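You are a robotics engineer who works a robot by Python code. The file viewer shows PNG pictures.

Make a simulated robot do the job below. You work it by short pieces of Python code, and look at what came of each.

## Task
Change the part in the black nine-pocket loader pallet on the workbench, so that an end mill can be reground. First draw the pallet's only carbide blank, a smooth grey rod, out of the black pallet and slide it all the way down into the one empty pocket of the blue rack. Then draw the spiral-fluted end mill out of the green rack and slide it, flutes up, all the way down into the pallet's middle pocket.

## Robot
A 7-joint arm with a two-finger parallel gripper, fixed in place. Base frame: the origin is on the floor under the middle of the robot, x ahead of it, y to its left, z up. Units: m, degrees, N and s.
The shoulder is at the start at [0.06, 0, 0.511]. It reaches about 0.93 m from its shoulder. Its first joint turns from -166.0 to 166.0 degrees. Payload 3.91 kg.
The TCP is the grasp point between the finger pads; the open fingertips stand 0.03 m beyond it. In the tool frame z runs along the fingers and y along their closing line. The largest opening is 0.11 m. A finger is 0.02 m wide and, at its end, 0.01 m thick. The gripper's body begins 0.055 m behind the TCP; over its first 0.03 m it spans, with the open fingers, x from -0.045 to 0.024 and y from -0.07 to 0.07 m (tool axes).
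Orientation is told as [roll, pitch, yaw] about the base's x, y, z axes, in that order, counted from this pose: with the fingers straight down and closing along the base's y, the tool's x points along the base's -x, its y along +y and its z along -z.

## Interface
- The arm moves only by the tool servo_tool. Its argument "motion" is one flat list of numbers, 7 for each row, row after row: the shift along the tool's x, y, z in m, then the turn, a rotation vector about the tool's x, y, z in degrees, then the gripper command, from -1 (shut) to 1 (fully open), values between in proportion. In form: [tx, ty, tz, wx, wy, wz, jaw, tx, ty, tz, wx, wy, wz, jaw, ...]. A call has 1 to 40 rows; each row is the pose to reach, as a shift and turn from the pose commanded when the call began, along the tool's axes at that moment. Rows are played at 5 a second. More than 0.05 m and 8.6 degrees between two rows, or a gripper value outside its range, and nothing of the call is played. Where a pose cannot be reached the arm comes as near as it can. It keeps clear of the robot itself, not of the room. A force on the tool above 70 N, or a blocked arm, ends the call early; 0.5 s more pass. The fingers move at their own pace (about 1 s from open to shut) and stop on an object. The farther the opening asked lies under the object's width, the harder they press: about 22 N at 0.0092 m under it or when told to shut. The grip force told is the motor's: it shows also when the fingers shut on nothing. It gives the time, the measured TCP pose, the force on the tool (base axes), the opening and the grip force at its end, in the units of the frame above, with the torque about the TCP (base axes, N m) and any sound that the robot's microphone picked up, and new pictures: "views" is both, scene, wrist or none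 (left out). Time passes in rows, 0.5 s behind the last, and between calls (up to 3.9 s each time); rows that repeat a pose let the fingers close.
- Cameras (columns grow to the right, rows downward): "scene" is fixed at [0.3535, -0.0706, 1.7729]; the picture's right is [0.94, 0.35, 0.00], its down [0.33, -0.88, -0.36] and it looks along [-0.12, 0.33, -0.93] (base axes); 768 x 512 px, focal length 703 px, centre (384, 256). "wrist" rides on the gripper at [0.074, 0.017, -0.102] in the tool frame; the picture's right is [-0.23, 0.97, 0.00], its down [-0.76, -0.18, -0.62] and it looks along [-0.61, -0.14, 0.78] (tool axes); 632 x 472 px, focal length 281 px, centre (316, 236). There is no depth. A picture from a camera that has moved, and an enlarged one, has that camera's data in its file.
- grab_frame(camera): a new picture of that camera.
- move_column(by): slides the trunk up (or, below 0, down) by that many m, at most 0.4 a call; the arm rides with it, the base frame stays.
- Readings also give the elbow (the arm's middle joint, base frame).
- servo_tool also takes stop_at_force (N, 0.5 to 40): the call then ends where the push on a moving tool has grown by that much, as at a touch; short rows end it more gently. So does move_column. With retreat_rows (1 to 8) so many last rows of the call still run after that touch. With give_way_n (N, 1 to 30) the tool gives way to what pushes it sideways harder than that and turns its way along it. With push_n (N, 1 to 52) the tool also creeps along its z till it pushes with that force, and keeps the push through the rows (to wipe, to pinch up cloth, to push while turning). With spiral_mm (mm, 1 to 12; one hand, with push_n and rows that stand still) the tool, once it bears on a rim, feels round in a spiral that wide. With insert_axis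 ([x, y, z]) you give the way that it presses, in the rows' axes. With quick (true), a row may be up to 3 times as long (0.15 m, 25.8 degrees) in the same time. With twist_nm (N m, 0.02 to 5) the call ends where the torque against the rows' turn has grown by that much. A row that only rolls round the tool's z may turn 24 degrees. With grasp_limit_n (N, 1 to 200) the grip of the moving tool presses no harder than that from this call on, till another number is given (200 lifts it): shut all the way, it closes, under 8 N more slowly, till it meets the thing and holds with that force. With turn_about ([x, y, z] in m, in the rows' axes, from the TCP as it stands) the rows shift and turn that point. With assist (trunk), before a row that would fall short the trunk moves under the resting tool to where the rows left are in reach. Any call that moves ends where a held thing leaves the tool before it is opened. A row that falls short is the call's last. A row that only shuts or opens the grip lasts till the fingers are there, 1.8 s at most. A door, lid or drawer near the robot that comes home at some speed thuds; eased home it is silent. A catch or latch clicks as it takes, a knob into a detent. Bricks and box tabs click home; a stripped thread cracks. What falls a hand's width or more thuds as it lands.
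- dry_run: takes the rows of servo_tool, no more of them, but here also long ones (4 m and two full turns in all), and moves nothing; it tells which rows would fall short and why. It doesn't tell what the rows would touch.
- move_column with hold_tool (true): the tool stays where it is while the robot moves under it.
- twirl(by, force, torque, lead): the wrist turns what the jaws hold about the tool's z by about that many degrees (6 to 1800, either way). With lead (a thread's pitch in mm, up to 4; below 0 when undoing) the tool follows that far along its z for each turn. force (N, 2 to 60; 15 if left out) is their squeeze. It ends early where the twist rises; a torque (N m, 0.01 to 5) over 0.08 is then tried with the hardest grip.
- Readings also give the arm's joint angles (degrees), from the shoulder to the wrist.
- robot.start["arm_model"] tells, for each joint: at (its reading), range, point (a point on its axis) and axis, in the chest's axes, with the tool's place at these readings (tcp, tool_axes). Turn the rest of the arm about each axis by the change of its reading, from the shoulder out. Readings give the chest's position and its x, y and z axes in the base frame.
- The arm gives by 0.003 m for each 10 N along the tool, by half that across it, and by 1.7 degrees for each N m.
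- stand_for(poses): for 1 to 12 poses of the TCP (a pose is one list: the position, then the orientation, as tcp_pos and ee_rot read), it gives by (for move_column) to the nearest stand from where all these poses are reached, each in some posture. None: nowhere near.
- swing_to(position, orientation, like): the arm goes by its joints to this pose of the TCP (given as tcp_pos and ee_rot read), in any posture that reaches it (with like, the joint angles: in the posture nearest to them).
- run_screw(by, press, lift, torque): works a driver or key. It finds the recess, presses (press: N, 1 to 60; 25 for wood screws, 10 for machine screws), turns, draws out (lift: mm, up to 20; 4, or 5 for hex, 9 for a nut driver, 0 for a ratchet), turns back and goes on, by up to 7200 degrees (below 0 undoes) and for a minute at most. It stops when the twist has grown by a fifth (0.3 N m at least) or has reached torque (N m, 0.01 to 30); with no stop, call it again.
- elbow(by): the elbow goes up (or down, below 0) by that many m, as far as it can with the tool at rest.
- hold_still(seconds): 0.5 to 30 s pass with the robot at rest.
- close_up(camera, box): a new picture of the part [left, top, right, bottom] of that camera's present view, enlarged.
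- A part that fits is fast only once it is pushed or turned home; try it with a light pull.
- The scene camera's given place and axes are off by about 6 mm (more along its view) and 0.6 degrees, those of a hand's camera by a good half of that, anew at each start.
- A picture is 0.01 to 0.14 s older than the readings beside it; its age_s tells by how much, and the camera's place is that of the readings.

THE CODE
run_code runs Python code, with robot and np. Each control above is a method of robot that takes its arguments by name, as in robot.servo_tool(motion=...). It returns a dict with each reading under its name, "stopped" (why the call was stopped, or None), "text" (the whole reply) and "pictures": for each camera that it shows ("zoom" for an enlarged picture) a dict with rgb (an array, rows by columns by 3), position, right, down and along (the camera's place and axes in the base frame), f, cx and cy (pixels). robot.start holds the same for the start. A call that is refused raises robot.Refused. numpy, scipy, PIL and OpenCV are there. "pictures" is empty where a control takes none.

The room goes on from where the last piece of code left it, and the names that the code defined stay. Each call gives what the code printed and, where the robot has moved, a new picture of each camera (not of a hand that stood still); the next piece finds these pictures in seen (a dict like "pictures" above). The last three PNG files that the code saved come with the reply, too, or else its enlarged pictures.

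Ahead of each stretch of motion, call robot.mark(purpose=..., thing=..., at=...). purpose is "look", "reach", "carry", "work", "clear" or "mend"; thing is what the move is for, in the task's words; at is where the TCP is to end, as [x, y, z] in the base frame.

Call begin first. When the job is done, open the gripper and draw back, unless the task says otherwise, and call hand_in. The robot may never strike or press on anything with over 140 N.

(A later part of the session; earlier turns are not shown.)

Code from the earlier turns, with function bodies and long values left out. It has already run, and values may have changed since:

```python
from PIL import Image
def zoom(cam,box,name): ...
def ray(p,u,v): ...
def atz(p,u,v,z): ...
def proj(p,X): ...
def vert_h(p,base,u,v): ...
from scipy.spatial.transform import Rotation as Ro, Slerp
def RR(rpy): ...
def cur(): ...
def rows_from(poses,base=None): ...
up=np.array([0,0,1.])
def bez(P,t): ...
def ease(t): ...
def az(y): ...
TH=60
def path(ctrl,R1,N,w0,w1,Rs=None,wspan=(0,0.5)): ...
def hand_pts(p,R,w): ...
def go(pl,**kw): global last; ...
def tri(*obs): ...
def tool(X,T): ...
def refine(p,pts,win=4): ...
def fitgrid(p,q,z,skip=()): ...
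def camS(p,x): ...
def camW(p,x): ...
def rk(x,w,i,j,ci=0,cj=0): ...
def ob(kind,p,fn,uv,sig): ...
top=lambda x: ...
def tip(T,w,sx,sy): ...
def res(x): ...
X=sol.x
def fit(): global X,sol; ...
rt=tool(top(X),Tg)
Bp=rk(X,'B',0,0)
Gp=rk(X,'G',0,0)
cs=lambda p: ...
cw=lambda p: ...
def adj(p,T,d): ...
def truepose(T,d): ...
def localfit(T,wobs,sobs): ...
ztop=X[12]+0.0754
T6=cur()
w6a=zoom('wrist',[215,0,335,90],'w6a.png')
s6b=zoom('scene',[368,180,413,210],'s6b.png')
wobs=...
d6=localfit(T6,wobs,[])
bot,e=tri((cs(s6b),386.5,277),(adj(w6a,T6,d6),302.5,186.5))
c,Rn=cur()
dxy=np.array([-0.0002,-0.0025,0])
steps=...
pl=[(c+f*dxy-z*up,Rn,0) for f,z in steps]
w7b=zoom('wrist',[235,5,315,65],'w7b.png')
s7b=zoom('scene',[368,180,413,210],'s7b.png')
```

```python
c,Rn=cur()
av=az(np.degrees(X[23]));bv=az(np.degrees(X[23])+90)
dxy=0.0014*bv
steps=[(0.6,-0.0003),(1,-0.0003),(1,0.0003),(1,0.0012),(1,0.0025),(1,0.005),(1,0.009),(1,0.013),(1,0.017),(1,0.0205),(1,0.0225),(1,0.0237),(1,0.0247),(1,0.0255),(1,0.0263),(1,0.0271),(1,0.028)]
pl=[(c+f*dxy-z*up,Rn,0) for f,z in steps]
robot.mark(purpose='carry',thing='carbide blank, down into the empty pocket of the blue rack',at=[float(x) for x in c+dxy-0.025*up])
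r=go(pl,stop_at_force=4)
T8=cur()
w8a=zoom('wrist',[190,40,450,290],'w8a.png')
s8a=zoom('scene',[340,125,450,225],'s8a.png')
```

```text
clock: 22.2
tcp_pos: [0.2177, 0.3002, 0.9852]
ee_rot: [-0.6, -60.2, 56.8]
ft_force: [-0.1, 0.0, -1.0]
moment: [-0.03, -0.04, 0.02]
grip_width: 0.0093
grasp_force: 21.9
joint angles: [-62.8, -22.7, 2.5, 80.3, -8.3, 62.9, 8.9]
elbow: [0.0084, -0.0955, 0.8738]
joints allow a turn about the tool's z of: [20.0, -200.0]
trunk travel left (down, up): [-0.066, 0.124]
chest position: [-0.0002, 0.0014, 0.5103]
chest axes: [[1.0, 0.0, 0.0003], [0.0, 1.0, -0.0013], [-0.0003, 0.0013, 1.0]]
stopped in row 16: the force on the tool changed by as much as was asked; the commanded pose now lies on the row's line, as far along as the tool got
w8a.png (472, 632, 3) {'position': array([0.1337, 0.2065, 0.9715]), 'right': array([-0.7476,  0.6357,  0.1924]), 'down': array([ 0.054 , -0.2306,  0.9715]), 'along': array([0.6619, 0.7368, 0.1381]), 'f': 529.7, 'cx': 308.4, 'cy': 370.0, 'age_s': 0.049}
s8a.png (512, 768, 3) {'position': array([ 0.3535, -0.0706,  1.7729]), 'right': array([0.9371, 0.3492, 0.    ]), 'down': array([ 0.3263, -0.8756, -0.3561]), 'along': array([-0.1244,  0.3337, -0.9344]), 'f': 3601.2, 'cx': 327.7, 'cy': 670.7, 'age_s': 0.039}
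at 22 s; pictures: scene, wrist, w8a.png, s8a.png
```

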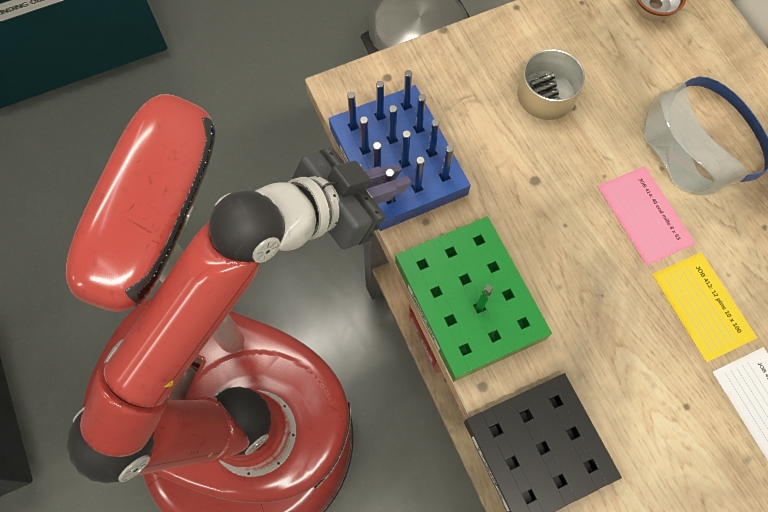

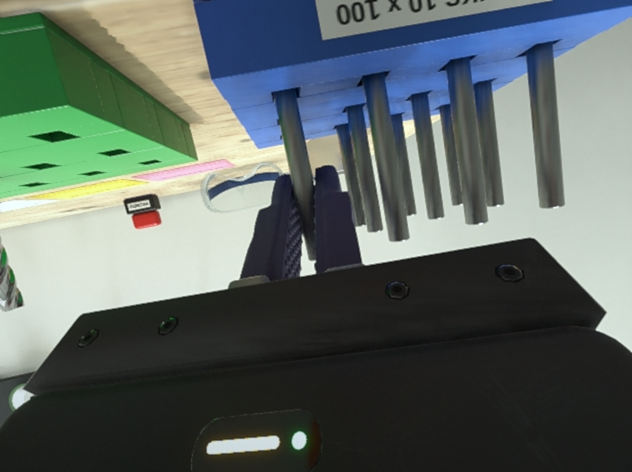

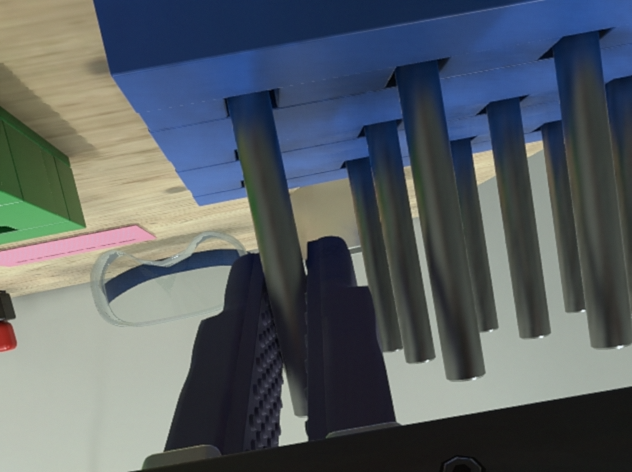

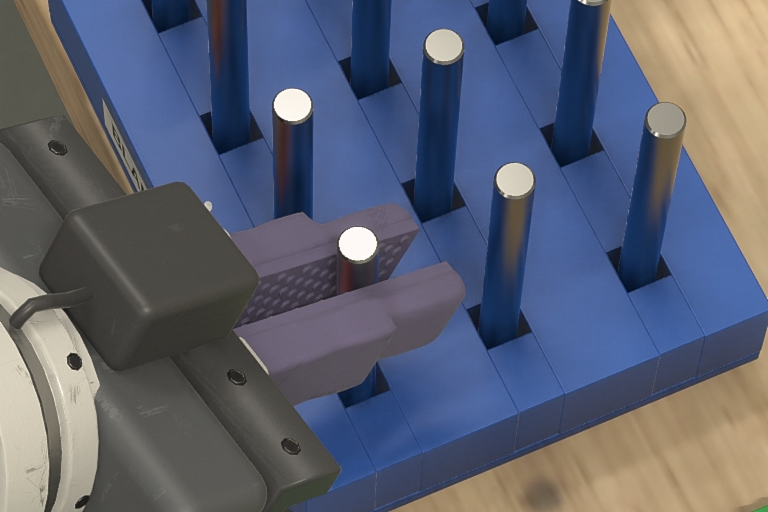

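```python
c,Rn=cur()
YG=34;RG=RR([0,-TH,YG])
preG=Gp-0.07*az(YG);preG[2]=0.985
from scipy.interpolate import CubicSpline
def flow(way,Rs,ws,N):
    way=np.array(way);sp=np.r_[0,np.cumsum(np.linalg.norm(np.diff(way,axis=0),axis=1))];sp/=sp[-1]
    from scipy.interpolate import PchipInterpolator
    f=CubicSpline(sp,way,bc_type='natural');sl=Slerp(sp,Ro.from_matrix(Rs))
    return [(f(t),sl(t).as_matrix(),np.interp(t,sp,ws)) for t in ease(np.arange(1,N+1)/N)]
a=az(57)
way=[c,c-0.015*a+0.006*up,c-0.03*a+0.012*up-0.001*bv,c-0.04*a+0.016*up-0.02*bv,preG+0.06*bv-0.008*av+0.009*up,preG]
pl=flow(way,[Rn,Rn,Rn,RR([0,-TH,55]),RR([0,-TH,42]),RG],[.026,.026,.026,.026,.03,.03],18)
rod=c+Rn@rt
for p,R,w in pl:
    F=np.array([p+R@[-.01,sg*(w/2+y),z] for sg in(-1,1) for y in(0,.005,.01) for z in np.linspace(-.03,.03,13)])
    print(p.round(3),(np.linalg.norm((F-rod)[:,:2],axis=1).min()-.005).round(4),(np.linalg.norm((F-rod-0.04*bv)[:,:2],axis=1).min()-.005).round(4),(np.linalg.norm((F-rod-0.04*av)[:,:2],axis=1).min()-.005).round(4),np.linalg.norm((F-Gp)[:,:2],axis=1).min().round(3))
d=robot.dry_run(motion=rows_from(pl))['text'];print(d)
if d.startswith('every'):
    robot.mark(purpose='clear',thing='carbide blank in the blue rack',at=[float(x) for x in c])
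    last=robot.servo_tool(motion=[0,0,0,0,0,0,0.026/0.055-1]);print(last['grip_width'])
    robot.mark(purpose='reach',thing='end mill in the green rack',at=[float(x) for x in preG])
    r=go(pl)
    T9=cur()
    w9a=zoom('wrist',[150,70,450,270],'w9a.png')
    s9a=zoom('scene',[410,255,540,355],'s9a.png')
    s9b=zoom('scene',[340,125,450,225],'s9b.png')
```

```text
[0.217 0.299 0.986] 0.0077 0.0109 0.013 0.16
[0.215 0.296 0.987] 0.0079 0.0111 0.017 0.16
[0.211 0.29  0.99 ] 0.0081 0.0112 0.0235 0.16
[0.206 0.283 0.994] 0.0078 0.0121 0.0326 0.16
[0.202 0.272 0.998] 0.0091 0.0197 0.0435 0.159
[0.205 0.259 1.   ] 0.0124 0.0333 0.0522 0.149
[0.215 0.246 1.002] 0.018 0.0491 0.0565 0.134
[0.227 0.235 1.001] 0.0281 0.0649 0.0596 0.118
[0.241 0.226 0.999] 0.0418 0.0809 0.0649 0.101
[0.256 0.218 0.997] 0.0573 0.0971 0.073 0.084
[0.27  0.21  0.994] 0.0735 0.1134 0.0839 0.068
[0.283 0.202 0.992] 0.0889 0.1287 0.0965 0.056
[0.294 0.194 0.99 ] 0.1027 0.1424 0.1093 0.048
[0.303 0.187 0.988] 0.1145 0.1541 0.1209 0.044
[0.31  0.18  0.987] 0.1239 0.1635 0.1306 0.042
[0.316 0.176 0.986] 0.1308 0.1702 0.1378 0.041
[0.319 0.173 0.985] 0.135 0.1743 0.1423 0.042
[0.32  0.172 0.985] 0.1364 0.1757 0.1438 0.042
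every row is in reach
0.0261
clock: 26.8
tcp_pos: [0.3214, 0.171, 0.9855]
ee_rot: [0.2, -59.8, 34.3]
ft_force: [0.1, -0.4, 0.7]
moment: [0.03, -0.02, 0.01]
grip_width: 0.0293
grasp_force: 0.1
joint angles: [-54.4, -26.8, -8.0, 82.2, -14.2, 65.2, 9.5]
elbow: [-0.0117, -0.1152, 0.8642]
joints allow a turn about the tool's z of: [190.0, -210.0]
trunk travel left (down, up): [-0.066, 0.124]
chest position: [-0.0001, 0.0011, 0.5107]
chest axes: [[1.0, 0.0, 0.0002], [0.0, 1.0, -0.0008], [-0.0002, 0.0008, 1.0]]
w9a.png (472, 632, 3) {'position': array([0.2083, 0.115 , 0.9729]), 'right': array([-0.4568,  0.8677,  0.1964]), 'down': array([-0.0277, -0.2345,  0.9717]), 'along': array([0.8891, 0.4384, 0.1311]), 'f': 591.1, 'cx': 349.7, 'cy': 375.0, 'age_s': 0.034}
s9a.png (512, 768, 3) {'position': array([ 0.3535, -0.0706,  1.7729]), 'right': array([0.9371, 0.3492, 0.    ]), 'down': array([ 0.3263, -0.8756, -0.3561]), 'along': array([-0.1244,  0.3337, -0.9344]), 'f': 3601.2, 'cx': -81.9, 'cy': 5.1, 'age_s': 0.024}
s9b.png (512, 768, 3) {'position': array([ 0.3535, -0.0706,  1.7729]), 'right': array([0.9371, 0.3492, 0.    ]), 'down': array([ 0.3263, -0.8756, -0.3561]), 'along': array([-0.1244,  0.3337, -0.9344]), 'f': 3601.2, 'cx': 327.7, 'cy': 670.7, 'age_s': 0.024}
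at 27 s; pictures: scene, wrist, w9a.png, s9a.png, s9b.png
```

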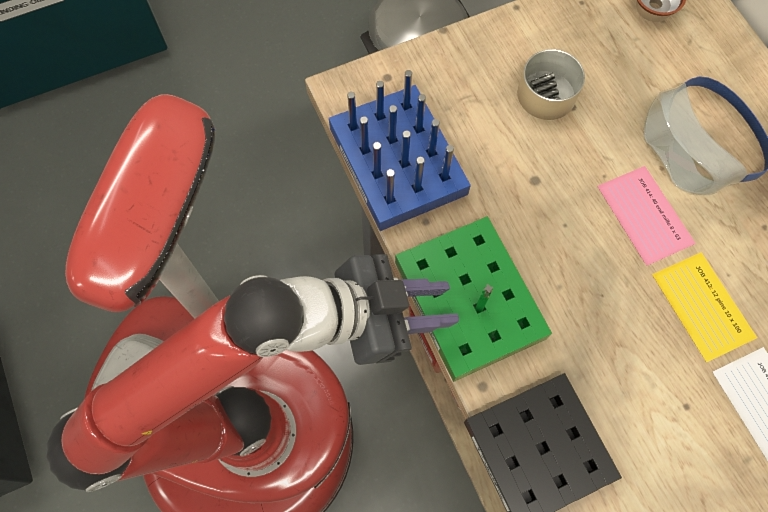

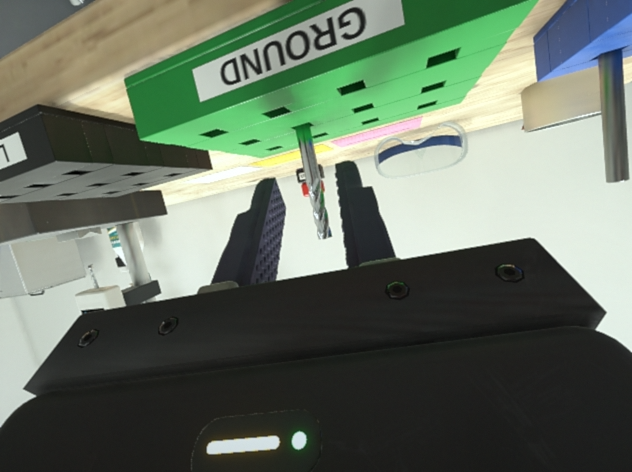

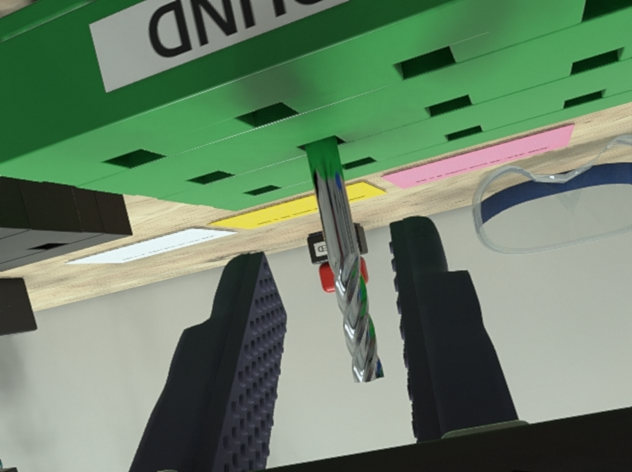

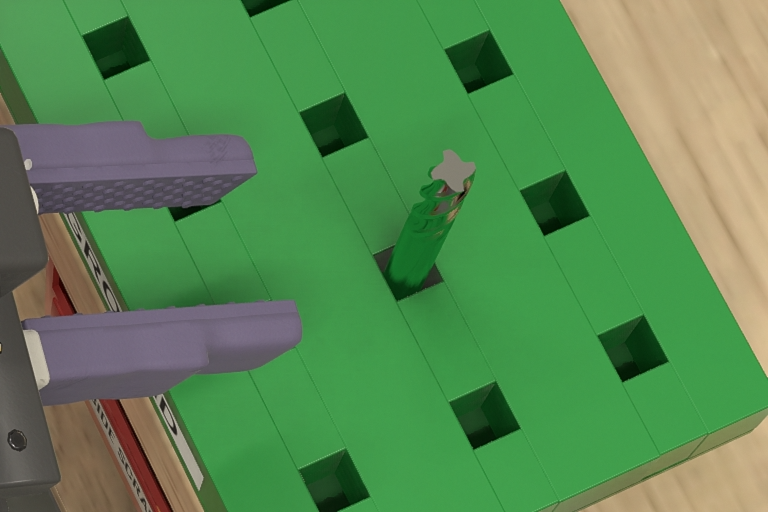

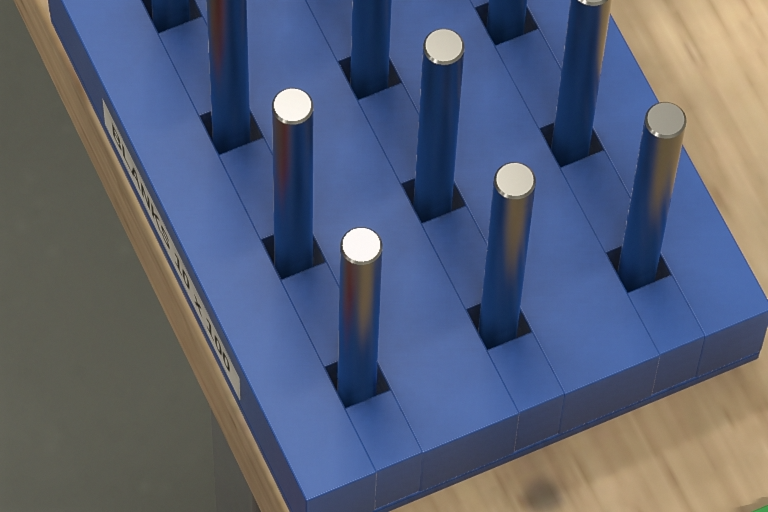

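```python
wobs=[(w9a,rk(X,'G',*ij),uv,2) for ij,uv in [((-1,0),(268,114.5)),((-1,1),(425,63)),((-1,-1),(134,159)),((0,1),(449,105.5)),((1,1),(464,133)),((0,-1),(211,177)),((1,-1),(262,190)),((0,2),(596,61)),((1,2),(584,99))]]
wobs+=[(seen['wrist'],atz(cs(s9b),361.5,245,ztop),(618,180),1.5)]
sobs=[(s9a,[-.01,.0156,.03],(257,172),3),(s9a,[-.01,-.0156,.03],(294,301),3)]
d9=localfit(T9,wobs,sobs)
mt,e=tri((cs(s9a),453,171),(adj(w9a,T9,d9),368,379));print(mt,e,mt-Gp)
print('flute start',vert_h(adj(w9a,T9,d9),mt,344,259)[0]-X[12])
gG=np.r_[mt[:2],X[12]+0.0255]-d9[:3]-0.013*RG[:,2];print(gG)
c=cur()[0]
pl=path([c,np.r_[(c+0.55*(gG-c))[:2],c[2]-0.008],gG],RG,9,0.0293,0.0293)
d=robot.dry_run(motion=rows_from(pl))['text'];print(d)
if d.startswith('every') and np.linalg.norm((mt-Gp)[:2])<0.002 and np.linalg.norm(d9[:3])<0.006:
    robot.mark(purpose='reach',thing='end mill in the green rack',at=[float(x) for x in gG])
    r=go(pl)
    T10=cur()
    w10a=zoom('wrist',[200,120,420,345],'w10a.png')
    s10a=zoom('scene',[440,255,540,340],'s10a.png')
```

```text
d [-0.0049 -0.0102 -0.0016] [ 1.35 -3.94  8.92] res [  8.1  -1.9   7.8   5.4   3.4  -7.3  -5.4   1.3 -13.6  -1.3  -6.7  -7.2 -13.1  -7.7 -11.9   8.4 -18.7   3.6  35.1   6.1 -16.    9.7  -9.1   6.6
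  -1.2  -2.5  -0.4   1.9  -5.6  12.7]
[0.37669264 0.21097552 1.00998558] [0.0023, 0.0023] [-0.00150396 -0.00005006  0.08153007]
flute start 0.04011586101385667
[0.37224127 0.21483182 0.9620815 ]
every row is in reach
at 27 s; pictures: scene, wrist
```

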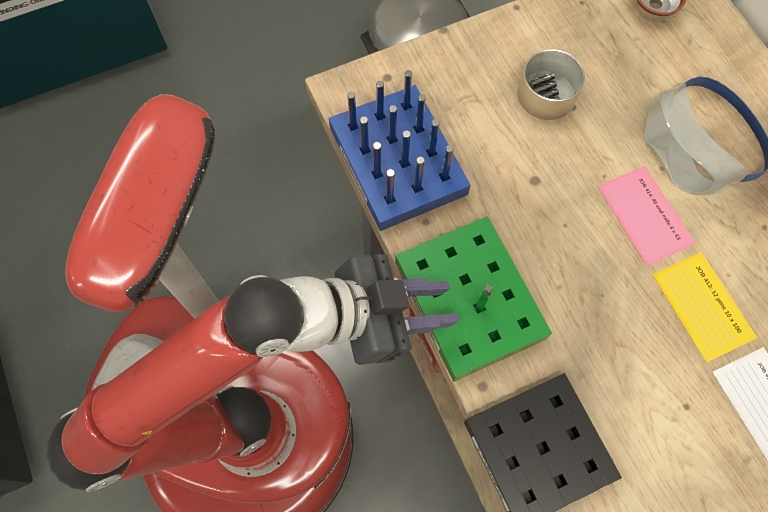

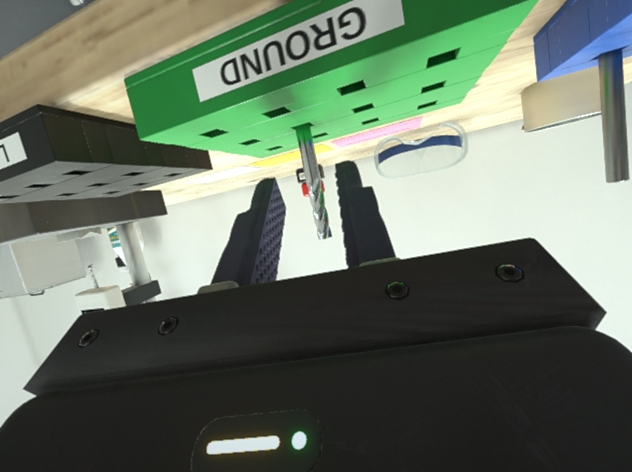

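```python
print(proj(cw(seen['wrist']),atz(cs(s9b),665,119,ztop)))
wobs=wobs[:-1]
d9=localfit(T9,wobs,sobs)
mt,e=tri((cs(s9a),453,171),(adj(w9a,T9,d9),368,379));print(mt,e,mt-Gp)
print('flute start',vert_h(adj(w9a,T9,d9),mt,344,259)[0]-X[12])
gG=np.r_[mt[:2],X[12]+0.0255]-d9[:3]-0.013*RG[:,2];print(gG)
c=cur()[0]
pl=path([c,np.r_[(c+0.55*(gG-c))[:2],c[2]-0.008],gG],RG,9,0.0293,0.0293)
d=robot.dry_run(motion=rows_from(pl))['text'];print(d)
if d.startswith('every') and np.linalg.norm((mt-Gp)[:2])<0.002 and np.linalg.norm(d9[:3])<0.006:
    robot.mark(purpose='reach',thing='end mill in the green rack',at=[float(x) for x in gG])
    r=go(pl)
    T10=cur()
    w10a=zoom('wrist',[200,120,420,345],'w10a.png')
    s10a=zoom('scene',[440,255,540,340],'s10a.png')
```

```text
[621.93833941 179.56960748]
d [-0.0011  0.0023 -0.0006] [0.07 0.04 0.01] res [-0.6  0.1 -0.2  0.   0.3 -0.5 -0.3  0.1 -0.1  0.  -0.2  0.   0.2 -0.   0.1  0.2  0.1 -0.  -0.1  1.   0.2  0.1 -0.3  0.6 -0.2  0.1  0.1  0. ]
[0.37833771 0.21091538 1.00452253] [0.0002, 0.0002] [ 0.00014112 -0.00011019  0.07606703]
flute start 0.036210861903413716
[0.37011988 0.20230326 0.96110042]
every row is in reach
clock: 29.0
tcp_pos: [0.3704, 0.2044, 0.9585]
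ee_rot: [0.5, -60.4, 33.5]
ft_force: [-0.6, -0.3, 0.2]
moment: [0.0, -0.02, 0.02]
grip_width: 0.0293
grasp_force: 0.0
joint angles: [-54.4, -22.0, -11.0, 85.0, -12.9, 56.8, 8.9]
elbow: [0.0045, -0.0893, 0.8719]
joints allow a turn about the tool's z of: [190.0, -210.0]
trunk travel left (down, up): [-0.066, 0.124]
chest position: [0.0, 0.0012, 0.5107]
chest axes: [[1.0, 0.0, 0.0], [0.0, 1.0, -0.001], [0.0, 0.001, 1.0]]
w10a.png (472, 632, 3) {'position': array([0.2574, 0.1488, 0.9454]), 'right': array([-0.4505,  0.8696,  0.2019]), 'down': array([-0.0336, -0.2425,  0.9696]), 'along': array([0.8922, 0.43  , 0.1384]), 'f': 588.6, 'cx': 328.6, 'cy': 243.3, 'age_s': 0.03}
s10a.png (512, 768, 3) {'position': array([ 0.3535, -0.0706,  1.7729]), 'right': array([0.9371, 0.3492, 0.    ]), 'down': array([ 0.3263, -0.8756, -0.3561]), 'along': array([-0.1244,  0.3337, -0.9344]), 'f': 4236.7, 'cx': -254.5, 'cy': 6.0, 'age_s': 0.02}
at 29 s; pictures: scene, wrist, w10a.png, s10a.png
```

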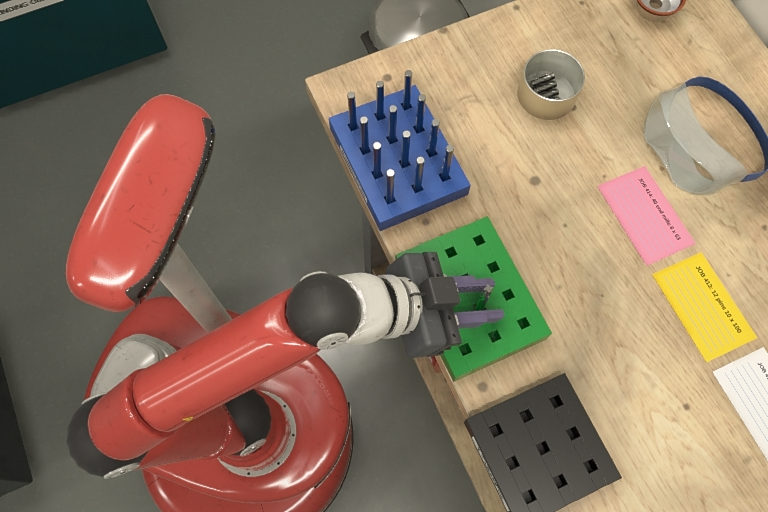

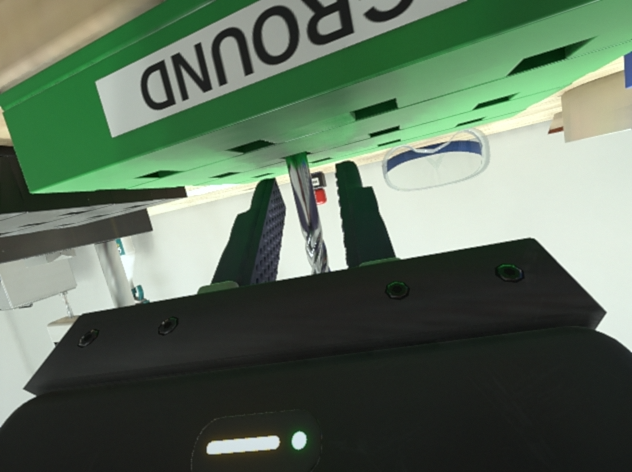

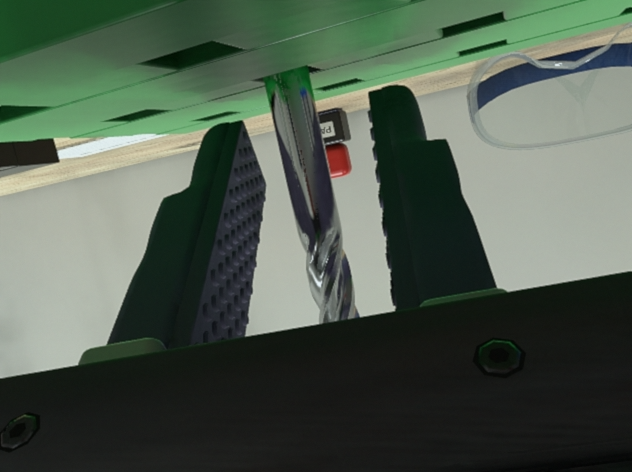

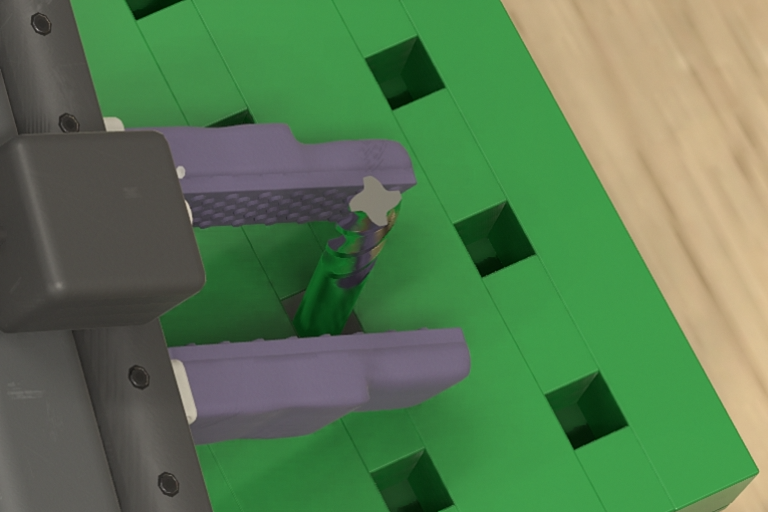

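```python
wobs=[(w10a,rk(X,'G',*ij),uv,2) for ij,uv in [((-1,0),(193,55)),((0,1),(473,24.5)),((1,1),(482,48)),((0,-1),(137,115.5)),((1,-1),(218,116.5)),((0,0),(287,75))]]
sobs=[(s10a,[-.01,.0156,.03],(417,183),3),(s10a,[-.01,-.0156,.03],(461,328),3)]
d10=localfit(T10,wobs,sobs)
P10=truepose(T10,d10)
for h in(.015,.025,.035,.076): print(h,tool(np.r_[mt[:2],X[12]+h],P10).round(4))
print((P10[0]+P10[1]@[.01,0,.03])[2]-X[12], P10[1][2,1])
```

```text
d [-0.0004  0.0019 -0.0011] [-0.09  0.18 -0.14] res [ 0.   0.2 -0.4 -0.1  0.7  0.1 -0.1 -0.1 -0.9  0.1  0.1 -0.2 -0.2  0.5 -0.   0.1 -0.1  0.5 -0.3 -0.1  0.3 -0.2]
0.015 [ 0.0074 -0.0009  0.0151]
0.025 [-0.0012 -0.0008  0.0102]
0.035 [-0.0099 -0.0008  0.0052]
0.076 [-0.0455 -0.0006 -0.0152]
0.005390710074212102 0.004754654561815054
at 29 s; pictures: none, as the robot has not moved
```

```python
robot.mark(purpose='reach',thing='end mill in the green rack',at=[float(x) for x in cur()[0]])
last=robot.servo_tool(motion=[0,0,0,0,0,0,-1]);print(last['text'])
Tm=cur()
s11a=zoom('scene',[440,255,540,340],'s11a.png')
if 0.006<last['grip_width']<0.012 and np.linalg.norm(last['ft_force'])<6:
    c,Rg=cur()
    robot.mark(purpose='carry',thing='end mill, out of the green rack',at=[float(x) for x in c+0.042*up])
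    r=go(path([c,c+0.042*up],Rg,8,0,0),stop_at_force=10)
    T12=cur()
    w12a=zoom('wrist',[190,70,420,290],'w12a.png')
    s12a=zoom('scene',[440,240,540,325],'s12a.png')
```

```text
clock: 29.5
tcp_pos: [0.3708, 0.2048, 0.9584]
ee_rot: [0.4, -60.3, 33.5]
ft_force: [0.7, 0.1, 0.0]
mean force: [0.08, 0.25, 0.06]
moment: [0.02, 0.01, -0.01]
grip_width: 0.0093
grasp_force: 22.5
joint angles: [-54.4, -21.9, -11.0, 84.9, -12.9, 56.8, 8.9]
elbow: [0.0046, -0.0913, 0.8747]
joints allow a turn about the tool's z of: [190.0, -210.0]
trunk travel left (down, up): [-0.066, 0.124]
chest position: [0.0, 0.0013, 0.5107]
chest axes: [[1.0, 0.0, 0.0], [0.0, 1.0, -0.0011], [0.0, 0.0011, 1.0]]
s11a.png (512, 768, 3) {'position': array([ 0.3535, -0.0706,  1.7729]), 'right': array([0.9371, 0.3492, 0.    ]), 'down': array([ 0.3263, -0.8756, -0.3561]), 'along': array([-0.1244,  0.3337, -0.9344]), 'f': 4236.7, 'cx': -254.5, 'cy': 6.0, 'age_s': 0.036}
clock: 31.9
tcp_pos: [0.3697, 0.204, 1.0012]
ee_rot: [0.4, -60.2, 33.6]
ft_force: [0.7, 0.2, -1.4]
moment: [-0.01, -0.02, -0.01]
grip_width: 0.0092
grasp_force: 22.0
joint angles: [-54.8, -17.6, -11.9, 73.1, -11.0, 64.2, 6.6]
elbow: [0.0193, -0.0657, 0.8778]
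joints allow a turn about the tool's z of: [180.0, -200.0]
trunk travel left (down, up): [-0.066, 0.124]
chest position: [0.0001, 0.0014, 0.5107]
chest axes: [[1.0, 0.0, -0.0002], [0.0, 1.0, -0.0013], [0.0002, 0.0013, 1.0]]
w12a.png (472, 632, 3) {'position': array([0.2579, 0.1493, 0.988 ]), 'right': array([-0.4505,  0.87  ,  0.2004]), 'down': array([-0.0346, -0.2413,  0.9698]), 'along': array([0.8922, 0.4299, 0.1388]), 'f': 602.0, 'cx': 339.6, 'cy': 356.1, 'age_s': 0.048}
s12a.png (512, 768, 3) {'position': array([ 0.3535, -0.0706,  1.7729]), 'right': array([0.9371, 0.3492, 0.    ]), 'down': array([ 0.3263, -0.8756, -0.3561]), 'along': array([-0.1244,  0.3337, -0.9344]), 'f': 4236.7, 'cx': -254.5, 'cy': 96.4, 'age_s': 0.039}
at 32 s; pictures: scene, wrist, s11a.png, w12a.png, s12a.png
```

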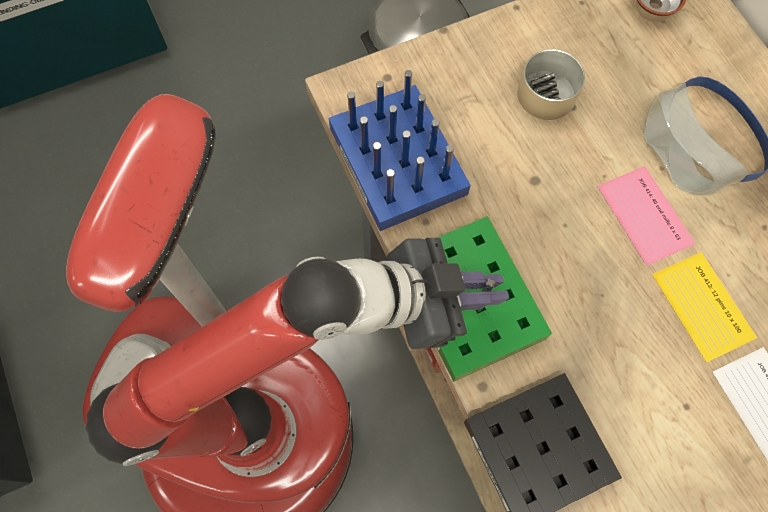

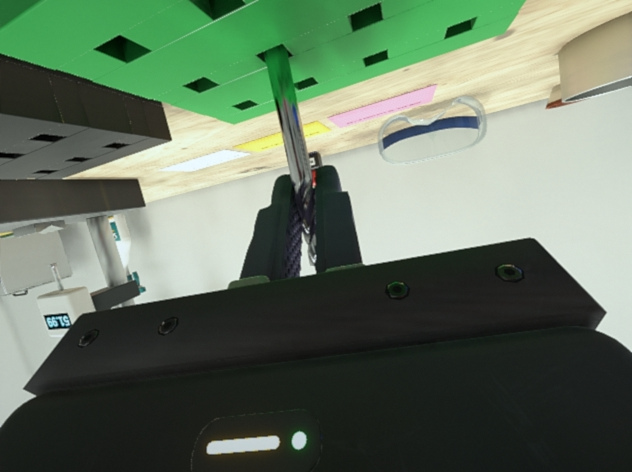

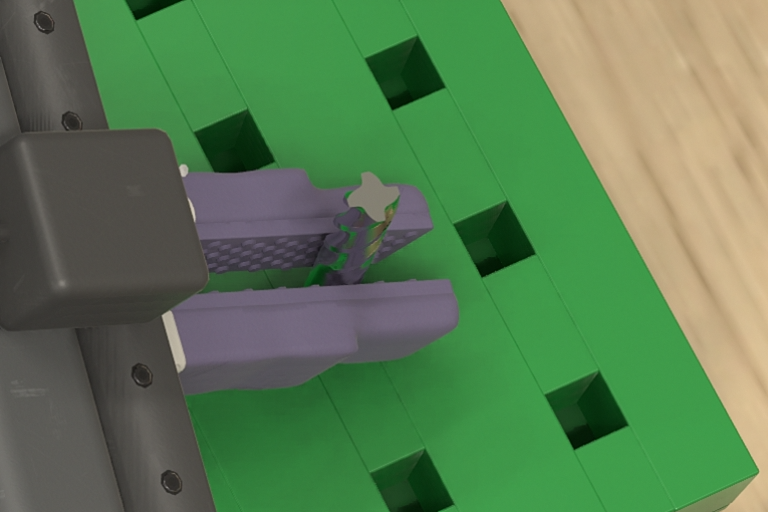

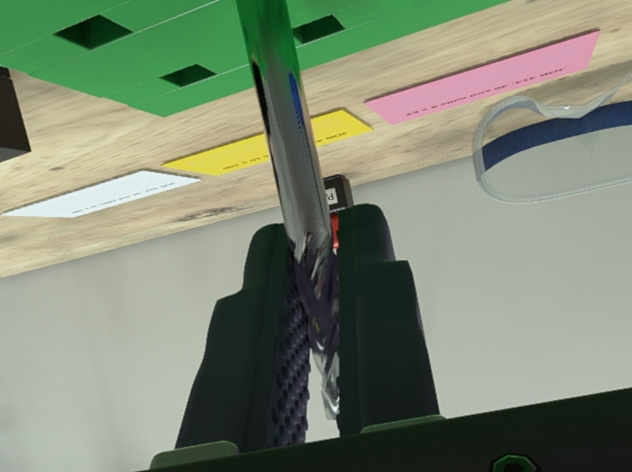

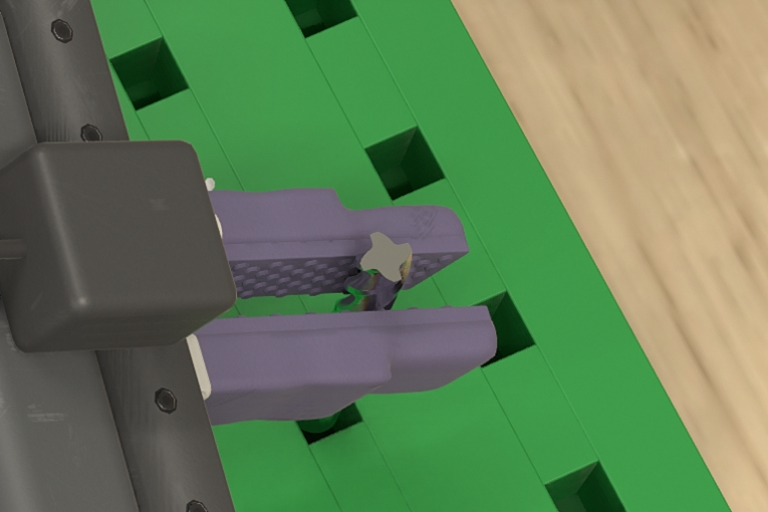

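```python
w12b=zoom('wrist',[225,20,335,102],'w12b.png')
w12c=zoom('wrist',[80,0,490,290],'w12c.png')
s12b=zoom('scene',[455,265,520,320],'s12b.png')
print(last['stopped'])
```

```text
w12b.png (472, 632, 3) {'position': array([0.2579, 0.1493, 0.988 ]), 'right': array([-0.4505,  0.87  ,  0.2004]), 'down': array([-0.0346, -0.2413,  0.9698]), 'along': array([0.8922, 0.4299, 0.1388]), 'f': 1612.0, 'cx': 522.8, 'cy': 1241.5, 'age_s': 0.048}
w12c.png (472, 632, 3) {'position': array([0.2579, 0.1493, 0.988 ]), 'right': array([-0.4505,  0.87  ,  0.2004]), 'down': array([-0.0346, -0.2413,  0.9698]), 'along': array([0.8922, 0.4299, 0.1388]), 'f': 432.5, 'cx': 363.8, 'cy': 363.8, 'age_s': 0.048}
s12b.png (512, 768, 3) {'position': array([ 0.3535, -0.0706,  1.7729]), 'right': array([0.9371, 0.3492, 0.    ]), 'down': array([ 0.3263, -0.8756, -0.3561]), 'along': array([-0.1244,  0.3337, -0.9344]), 'f': 6547.6, 'cx': -579.5, 'cy': -83.8, 'age_s': 0.039}
None
at 32 s; pictures: w12b.png, w12c.png, s12b.png
```

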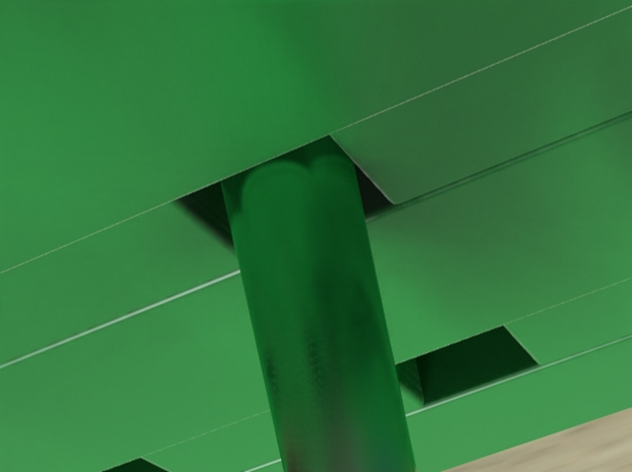

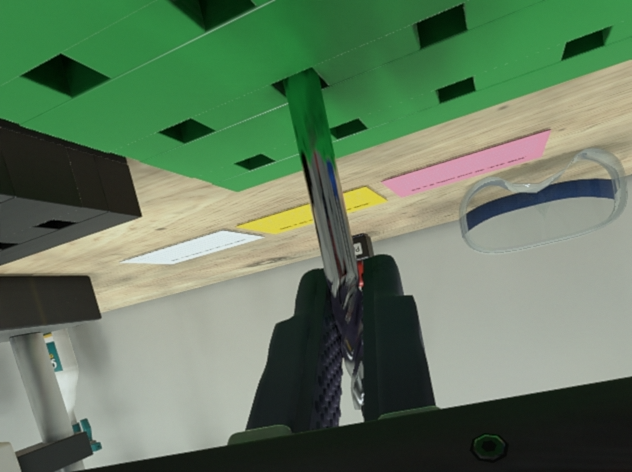

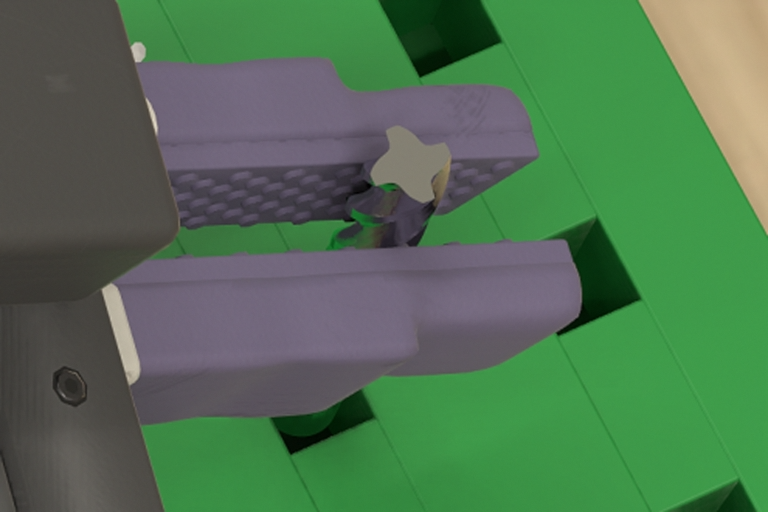

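```python
wobs=[(w12b,rk(X,'G',0,0,*c_),uv,3) for c_,uv in [((-1,-1),(176,199)),((-1,1),(330,134)),((1,1),(395,204))]]
wobs+=[(w12c,rk(X,'G',*ij),uv,1.5) for ij,uv in [((-1,-1),(66,77)),((0,1),(442,27)),((1,1),(456,90)),((0,-1),(186,131)),((1,-1),(254,162)),((1,2),(585,43))]]
sobs=[(s12b,[-.01,.0056,.03],(539,153),4),(s12b,[-.01,-.0056,.03],(566,240),4)]
d12=localfit(T12,wobs,sobs);P12=truepose(T12,d12)
mt2,e=tri((cs(s12b),411,164),(adj(w12a,T12,d12),342,417));print('top',mt2,e,mt2-Gp,tool(mt2,P12))
mb=atz(cs(s12b),307,405,mt2[2]-0.1);print('bot',mb-Gp,(mb-Gp)@av,(mb-Gp)@bv)
last=robot.hold_still(seconds=1.0);print(last['text'])
w13a=zoom('wrist',[190,70,420,290],'w13a.png')
s13b=zoom('scene',[455,265,520,320],'s13b.png')
```

```text
d [ 0.001   0.0019 -0.0006] [0.19 0.22 0.6 ] res [-1.  -0.5 -0.3 -0.7 -0.1  0.6 -0.5 -0.6  0.2 -0.   0.2  0.4  0.   0.4 -0.   0.6  1.1  0.7 -1.   1.8 -1.   0.8  0.3  0.5 -0.1  0.3  0.3  0.9]
top [0.37803024 0.21036572 1.02392456] [0.001, 0.001] [-0.00016636 -0.00065986  0.09546906] [-0.02446589 -0.0002325  -0.00416788]
bot [-0.00001201 -0.00026787 -0.00453094] -0.00019670526598430043 -0.00018222763152193306
clock: 32.9
tcp_pos: [0.3697, 0.2037, 1.0012]
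ee_rot: [0.5, -60.3, 33.5]
ft_force: [-0.7, -0.3, -0.8]
mean force: [-0.21, -0.19, -0.64]
moment: [-0.01, 0.05, -0.03]
grip_width: 0.0092
grasp_force: 22.0
joint angles: [-54.8, -17.7, -11.9, 73.2, -11.0, 64.1, 6.6]
elbow: [0.0193, -0.0657, 0.8778]
trunk travel left (down, up): [-0.066, 0.124]
chest position: [0.0001, 0.0013, 0.5107]
chest axes: [[1.0, 0.0, -0.0002], [0.0, 1.0, -0.0012], [0.0002, 0.0012, 1.0]]
w13a.png (472, 632, 3) {'position': array([0.2579, 0.149 , 0.988 ]), 'right': array([-0.4504,  0.8699,  0.2009]), 'down': array([-0.0348, -0.242 ,  0.9696]), 'along': array([0.8922, 0.4297, 0.1393]), 'f': 602.0, 'cx': 339.6, 'cy': 356.1, 'age_s': 0.047}
s13b.png (512, 768, 3) {'position': array([ 0.3535, -0.0706,  1.7729]), 'right': array([0.9371, 0.3492, 0.    ]), 'down': array([ 0.3263, -0.8756, -0.3561]), 'along': array([-0.1244,  0.3337, -0.9344]), 'f': 6547.6, 'cx': -579.5, 'cy': -83.8, 'age_s': 0.037}
at 33 s; pictures: scene, wrist, w13a.png, s13b.png
```

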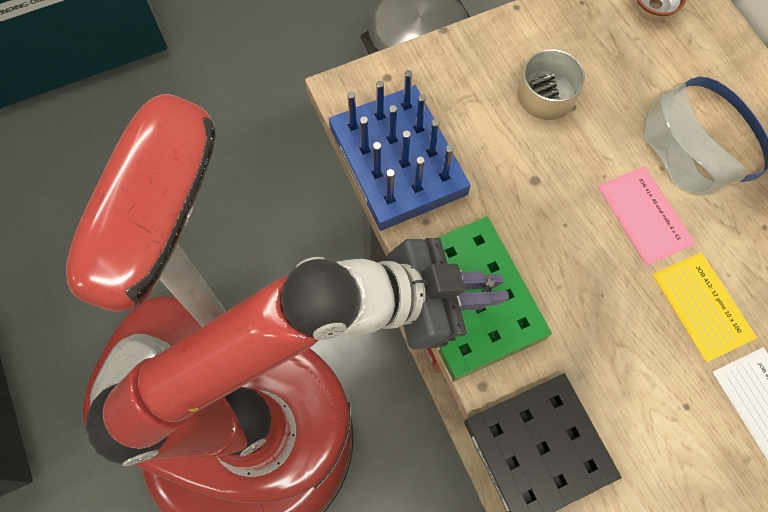

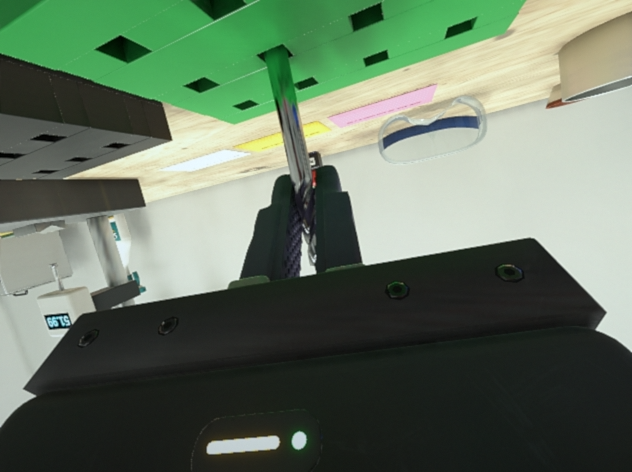

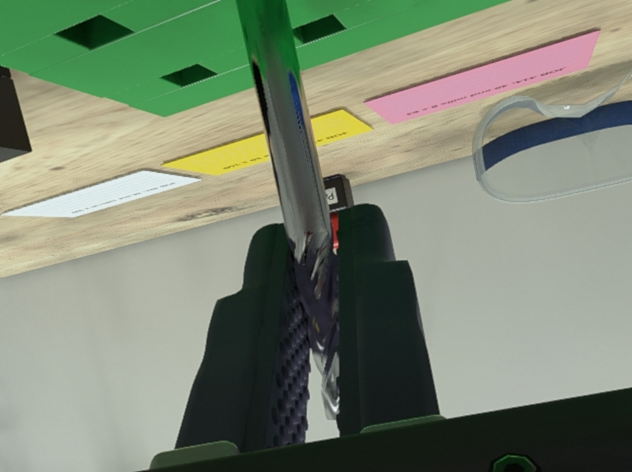

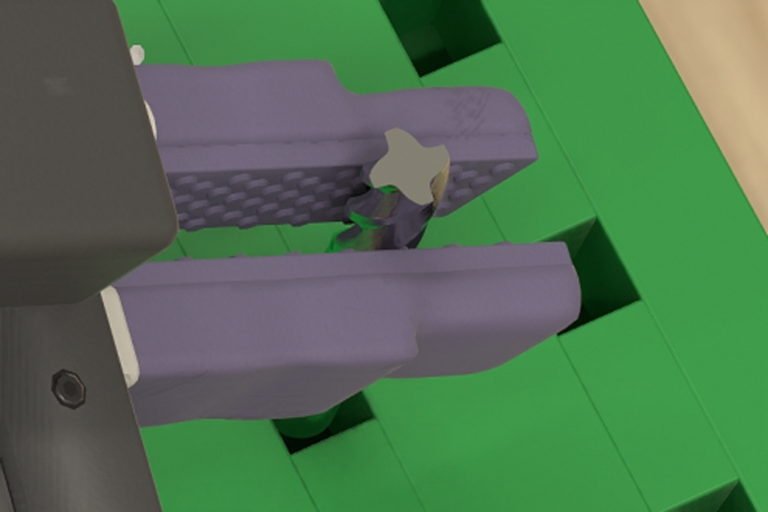

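```python
c,Rg=cur()
robot.mark(purpose='carry',thing='end mill, out of the green rack',at=[float(x) for x in c+0.019*up])
r=go(path([c,c+0.019*up],Rg,6,0,0),stop_at_force=4)
T14=cur()
w14b=zoom('wrist',[225,0,335,82],'w14b.png')
w14a=zoom('wrist',[190,70,420,290],'w14a.png')
s14b=zoom('scene',[455,265,520,320],'s14b.png')
```

```text
clock: 34.4
tcp_pos: [0.3698, 0.2037, 1.02]
ee_rot: [0.5, -60.3, 33.5]
ft_force: [-0.4, 0.2, -1.0]
moment: [0.0, 0.0, -0.01]
grip_width: 0.0092
grasp_force: 22.5
joint angles: [-54.9, -15.6, -12.5, 67.7, -10.0, 67.5, 5.7]
elbow: [0.0282, -0.0607, 0.8803]
joints allow a turn about the tool's z of: [180.0, -190.0]
trunk travel left (down, up): [-0.066, 0.124]
chest position: [0.0001, 0.0014, 0.5107]
chest axes: [[1.0, 0.0, -0.0002], [0.0, 1.0, -0.0013], [0.0002, 0.0013, 1.0]]
w14b.png (472, 632, 3) {'position': array([0.2576, 0.1475, 1.006 ]), 'right': array([-0.4509,  0.8698,  0.2005]), 'down': array([-0.0327, -0.2406,  0.9701]), 'along': array([0.892 , 0.4308, 0.1369]), 'f': 1612.0, 'cx': 522.8, 'cy': 1355.9, 'age_s': 0.027}
w14a.png (472, 632, 3) {'position': array([0.2576, 0.1475, 1.006 ]), 'right': array([-0.4509,  0.8698,  0.2005]), 'down': array([-0.0327, -0.2406,  0.9701]), 'along': array([0.892 , 0.4308, 0.1369]), 'f': 602.0, 'cx': 339.6, 'cy': 356.1, 'age_s': 0.027}
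s14b.png (512, 768, 3) {'position': array([ 0.3535, -0.0706,  1.7729]), 'right': array([0.9371, 0.3492, 0.    ]), 'down': array([ 0.3263, -0.8756, -0.3561]), 'along': array([-0.1244,  0.3337, -0.9344]), 'f': 6547.6, 'cx': -579.5, 'cy': -83.8, 'age_s': 0.051}
at 34 s; pictures: scene, wrist, w14b.png, w14a.png, s14b.png
```

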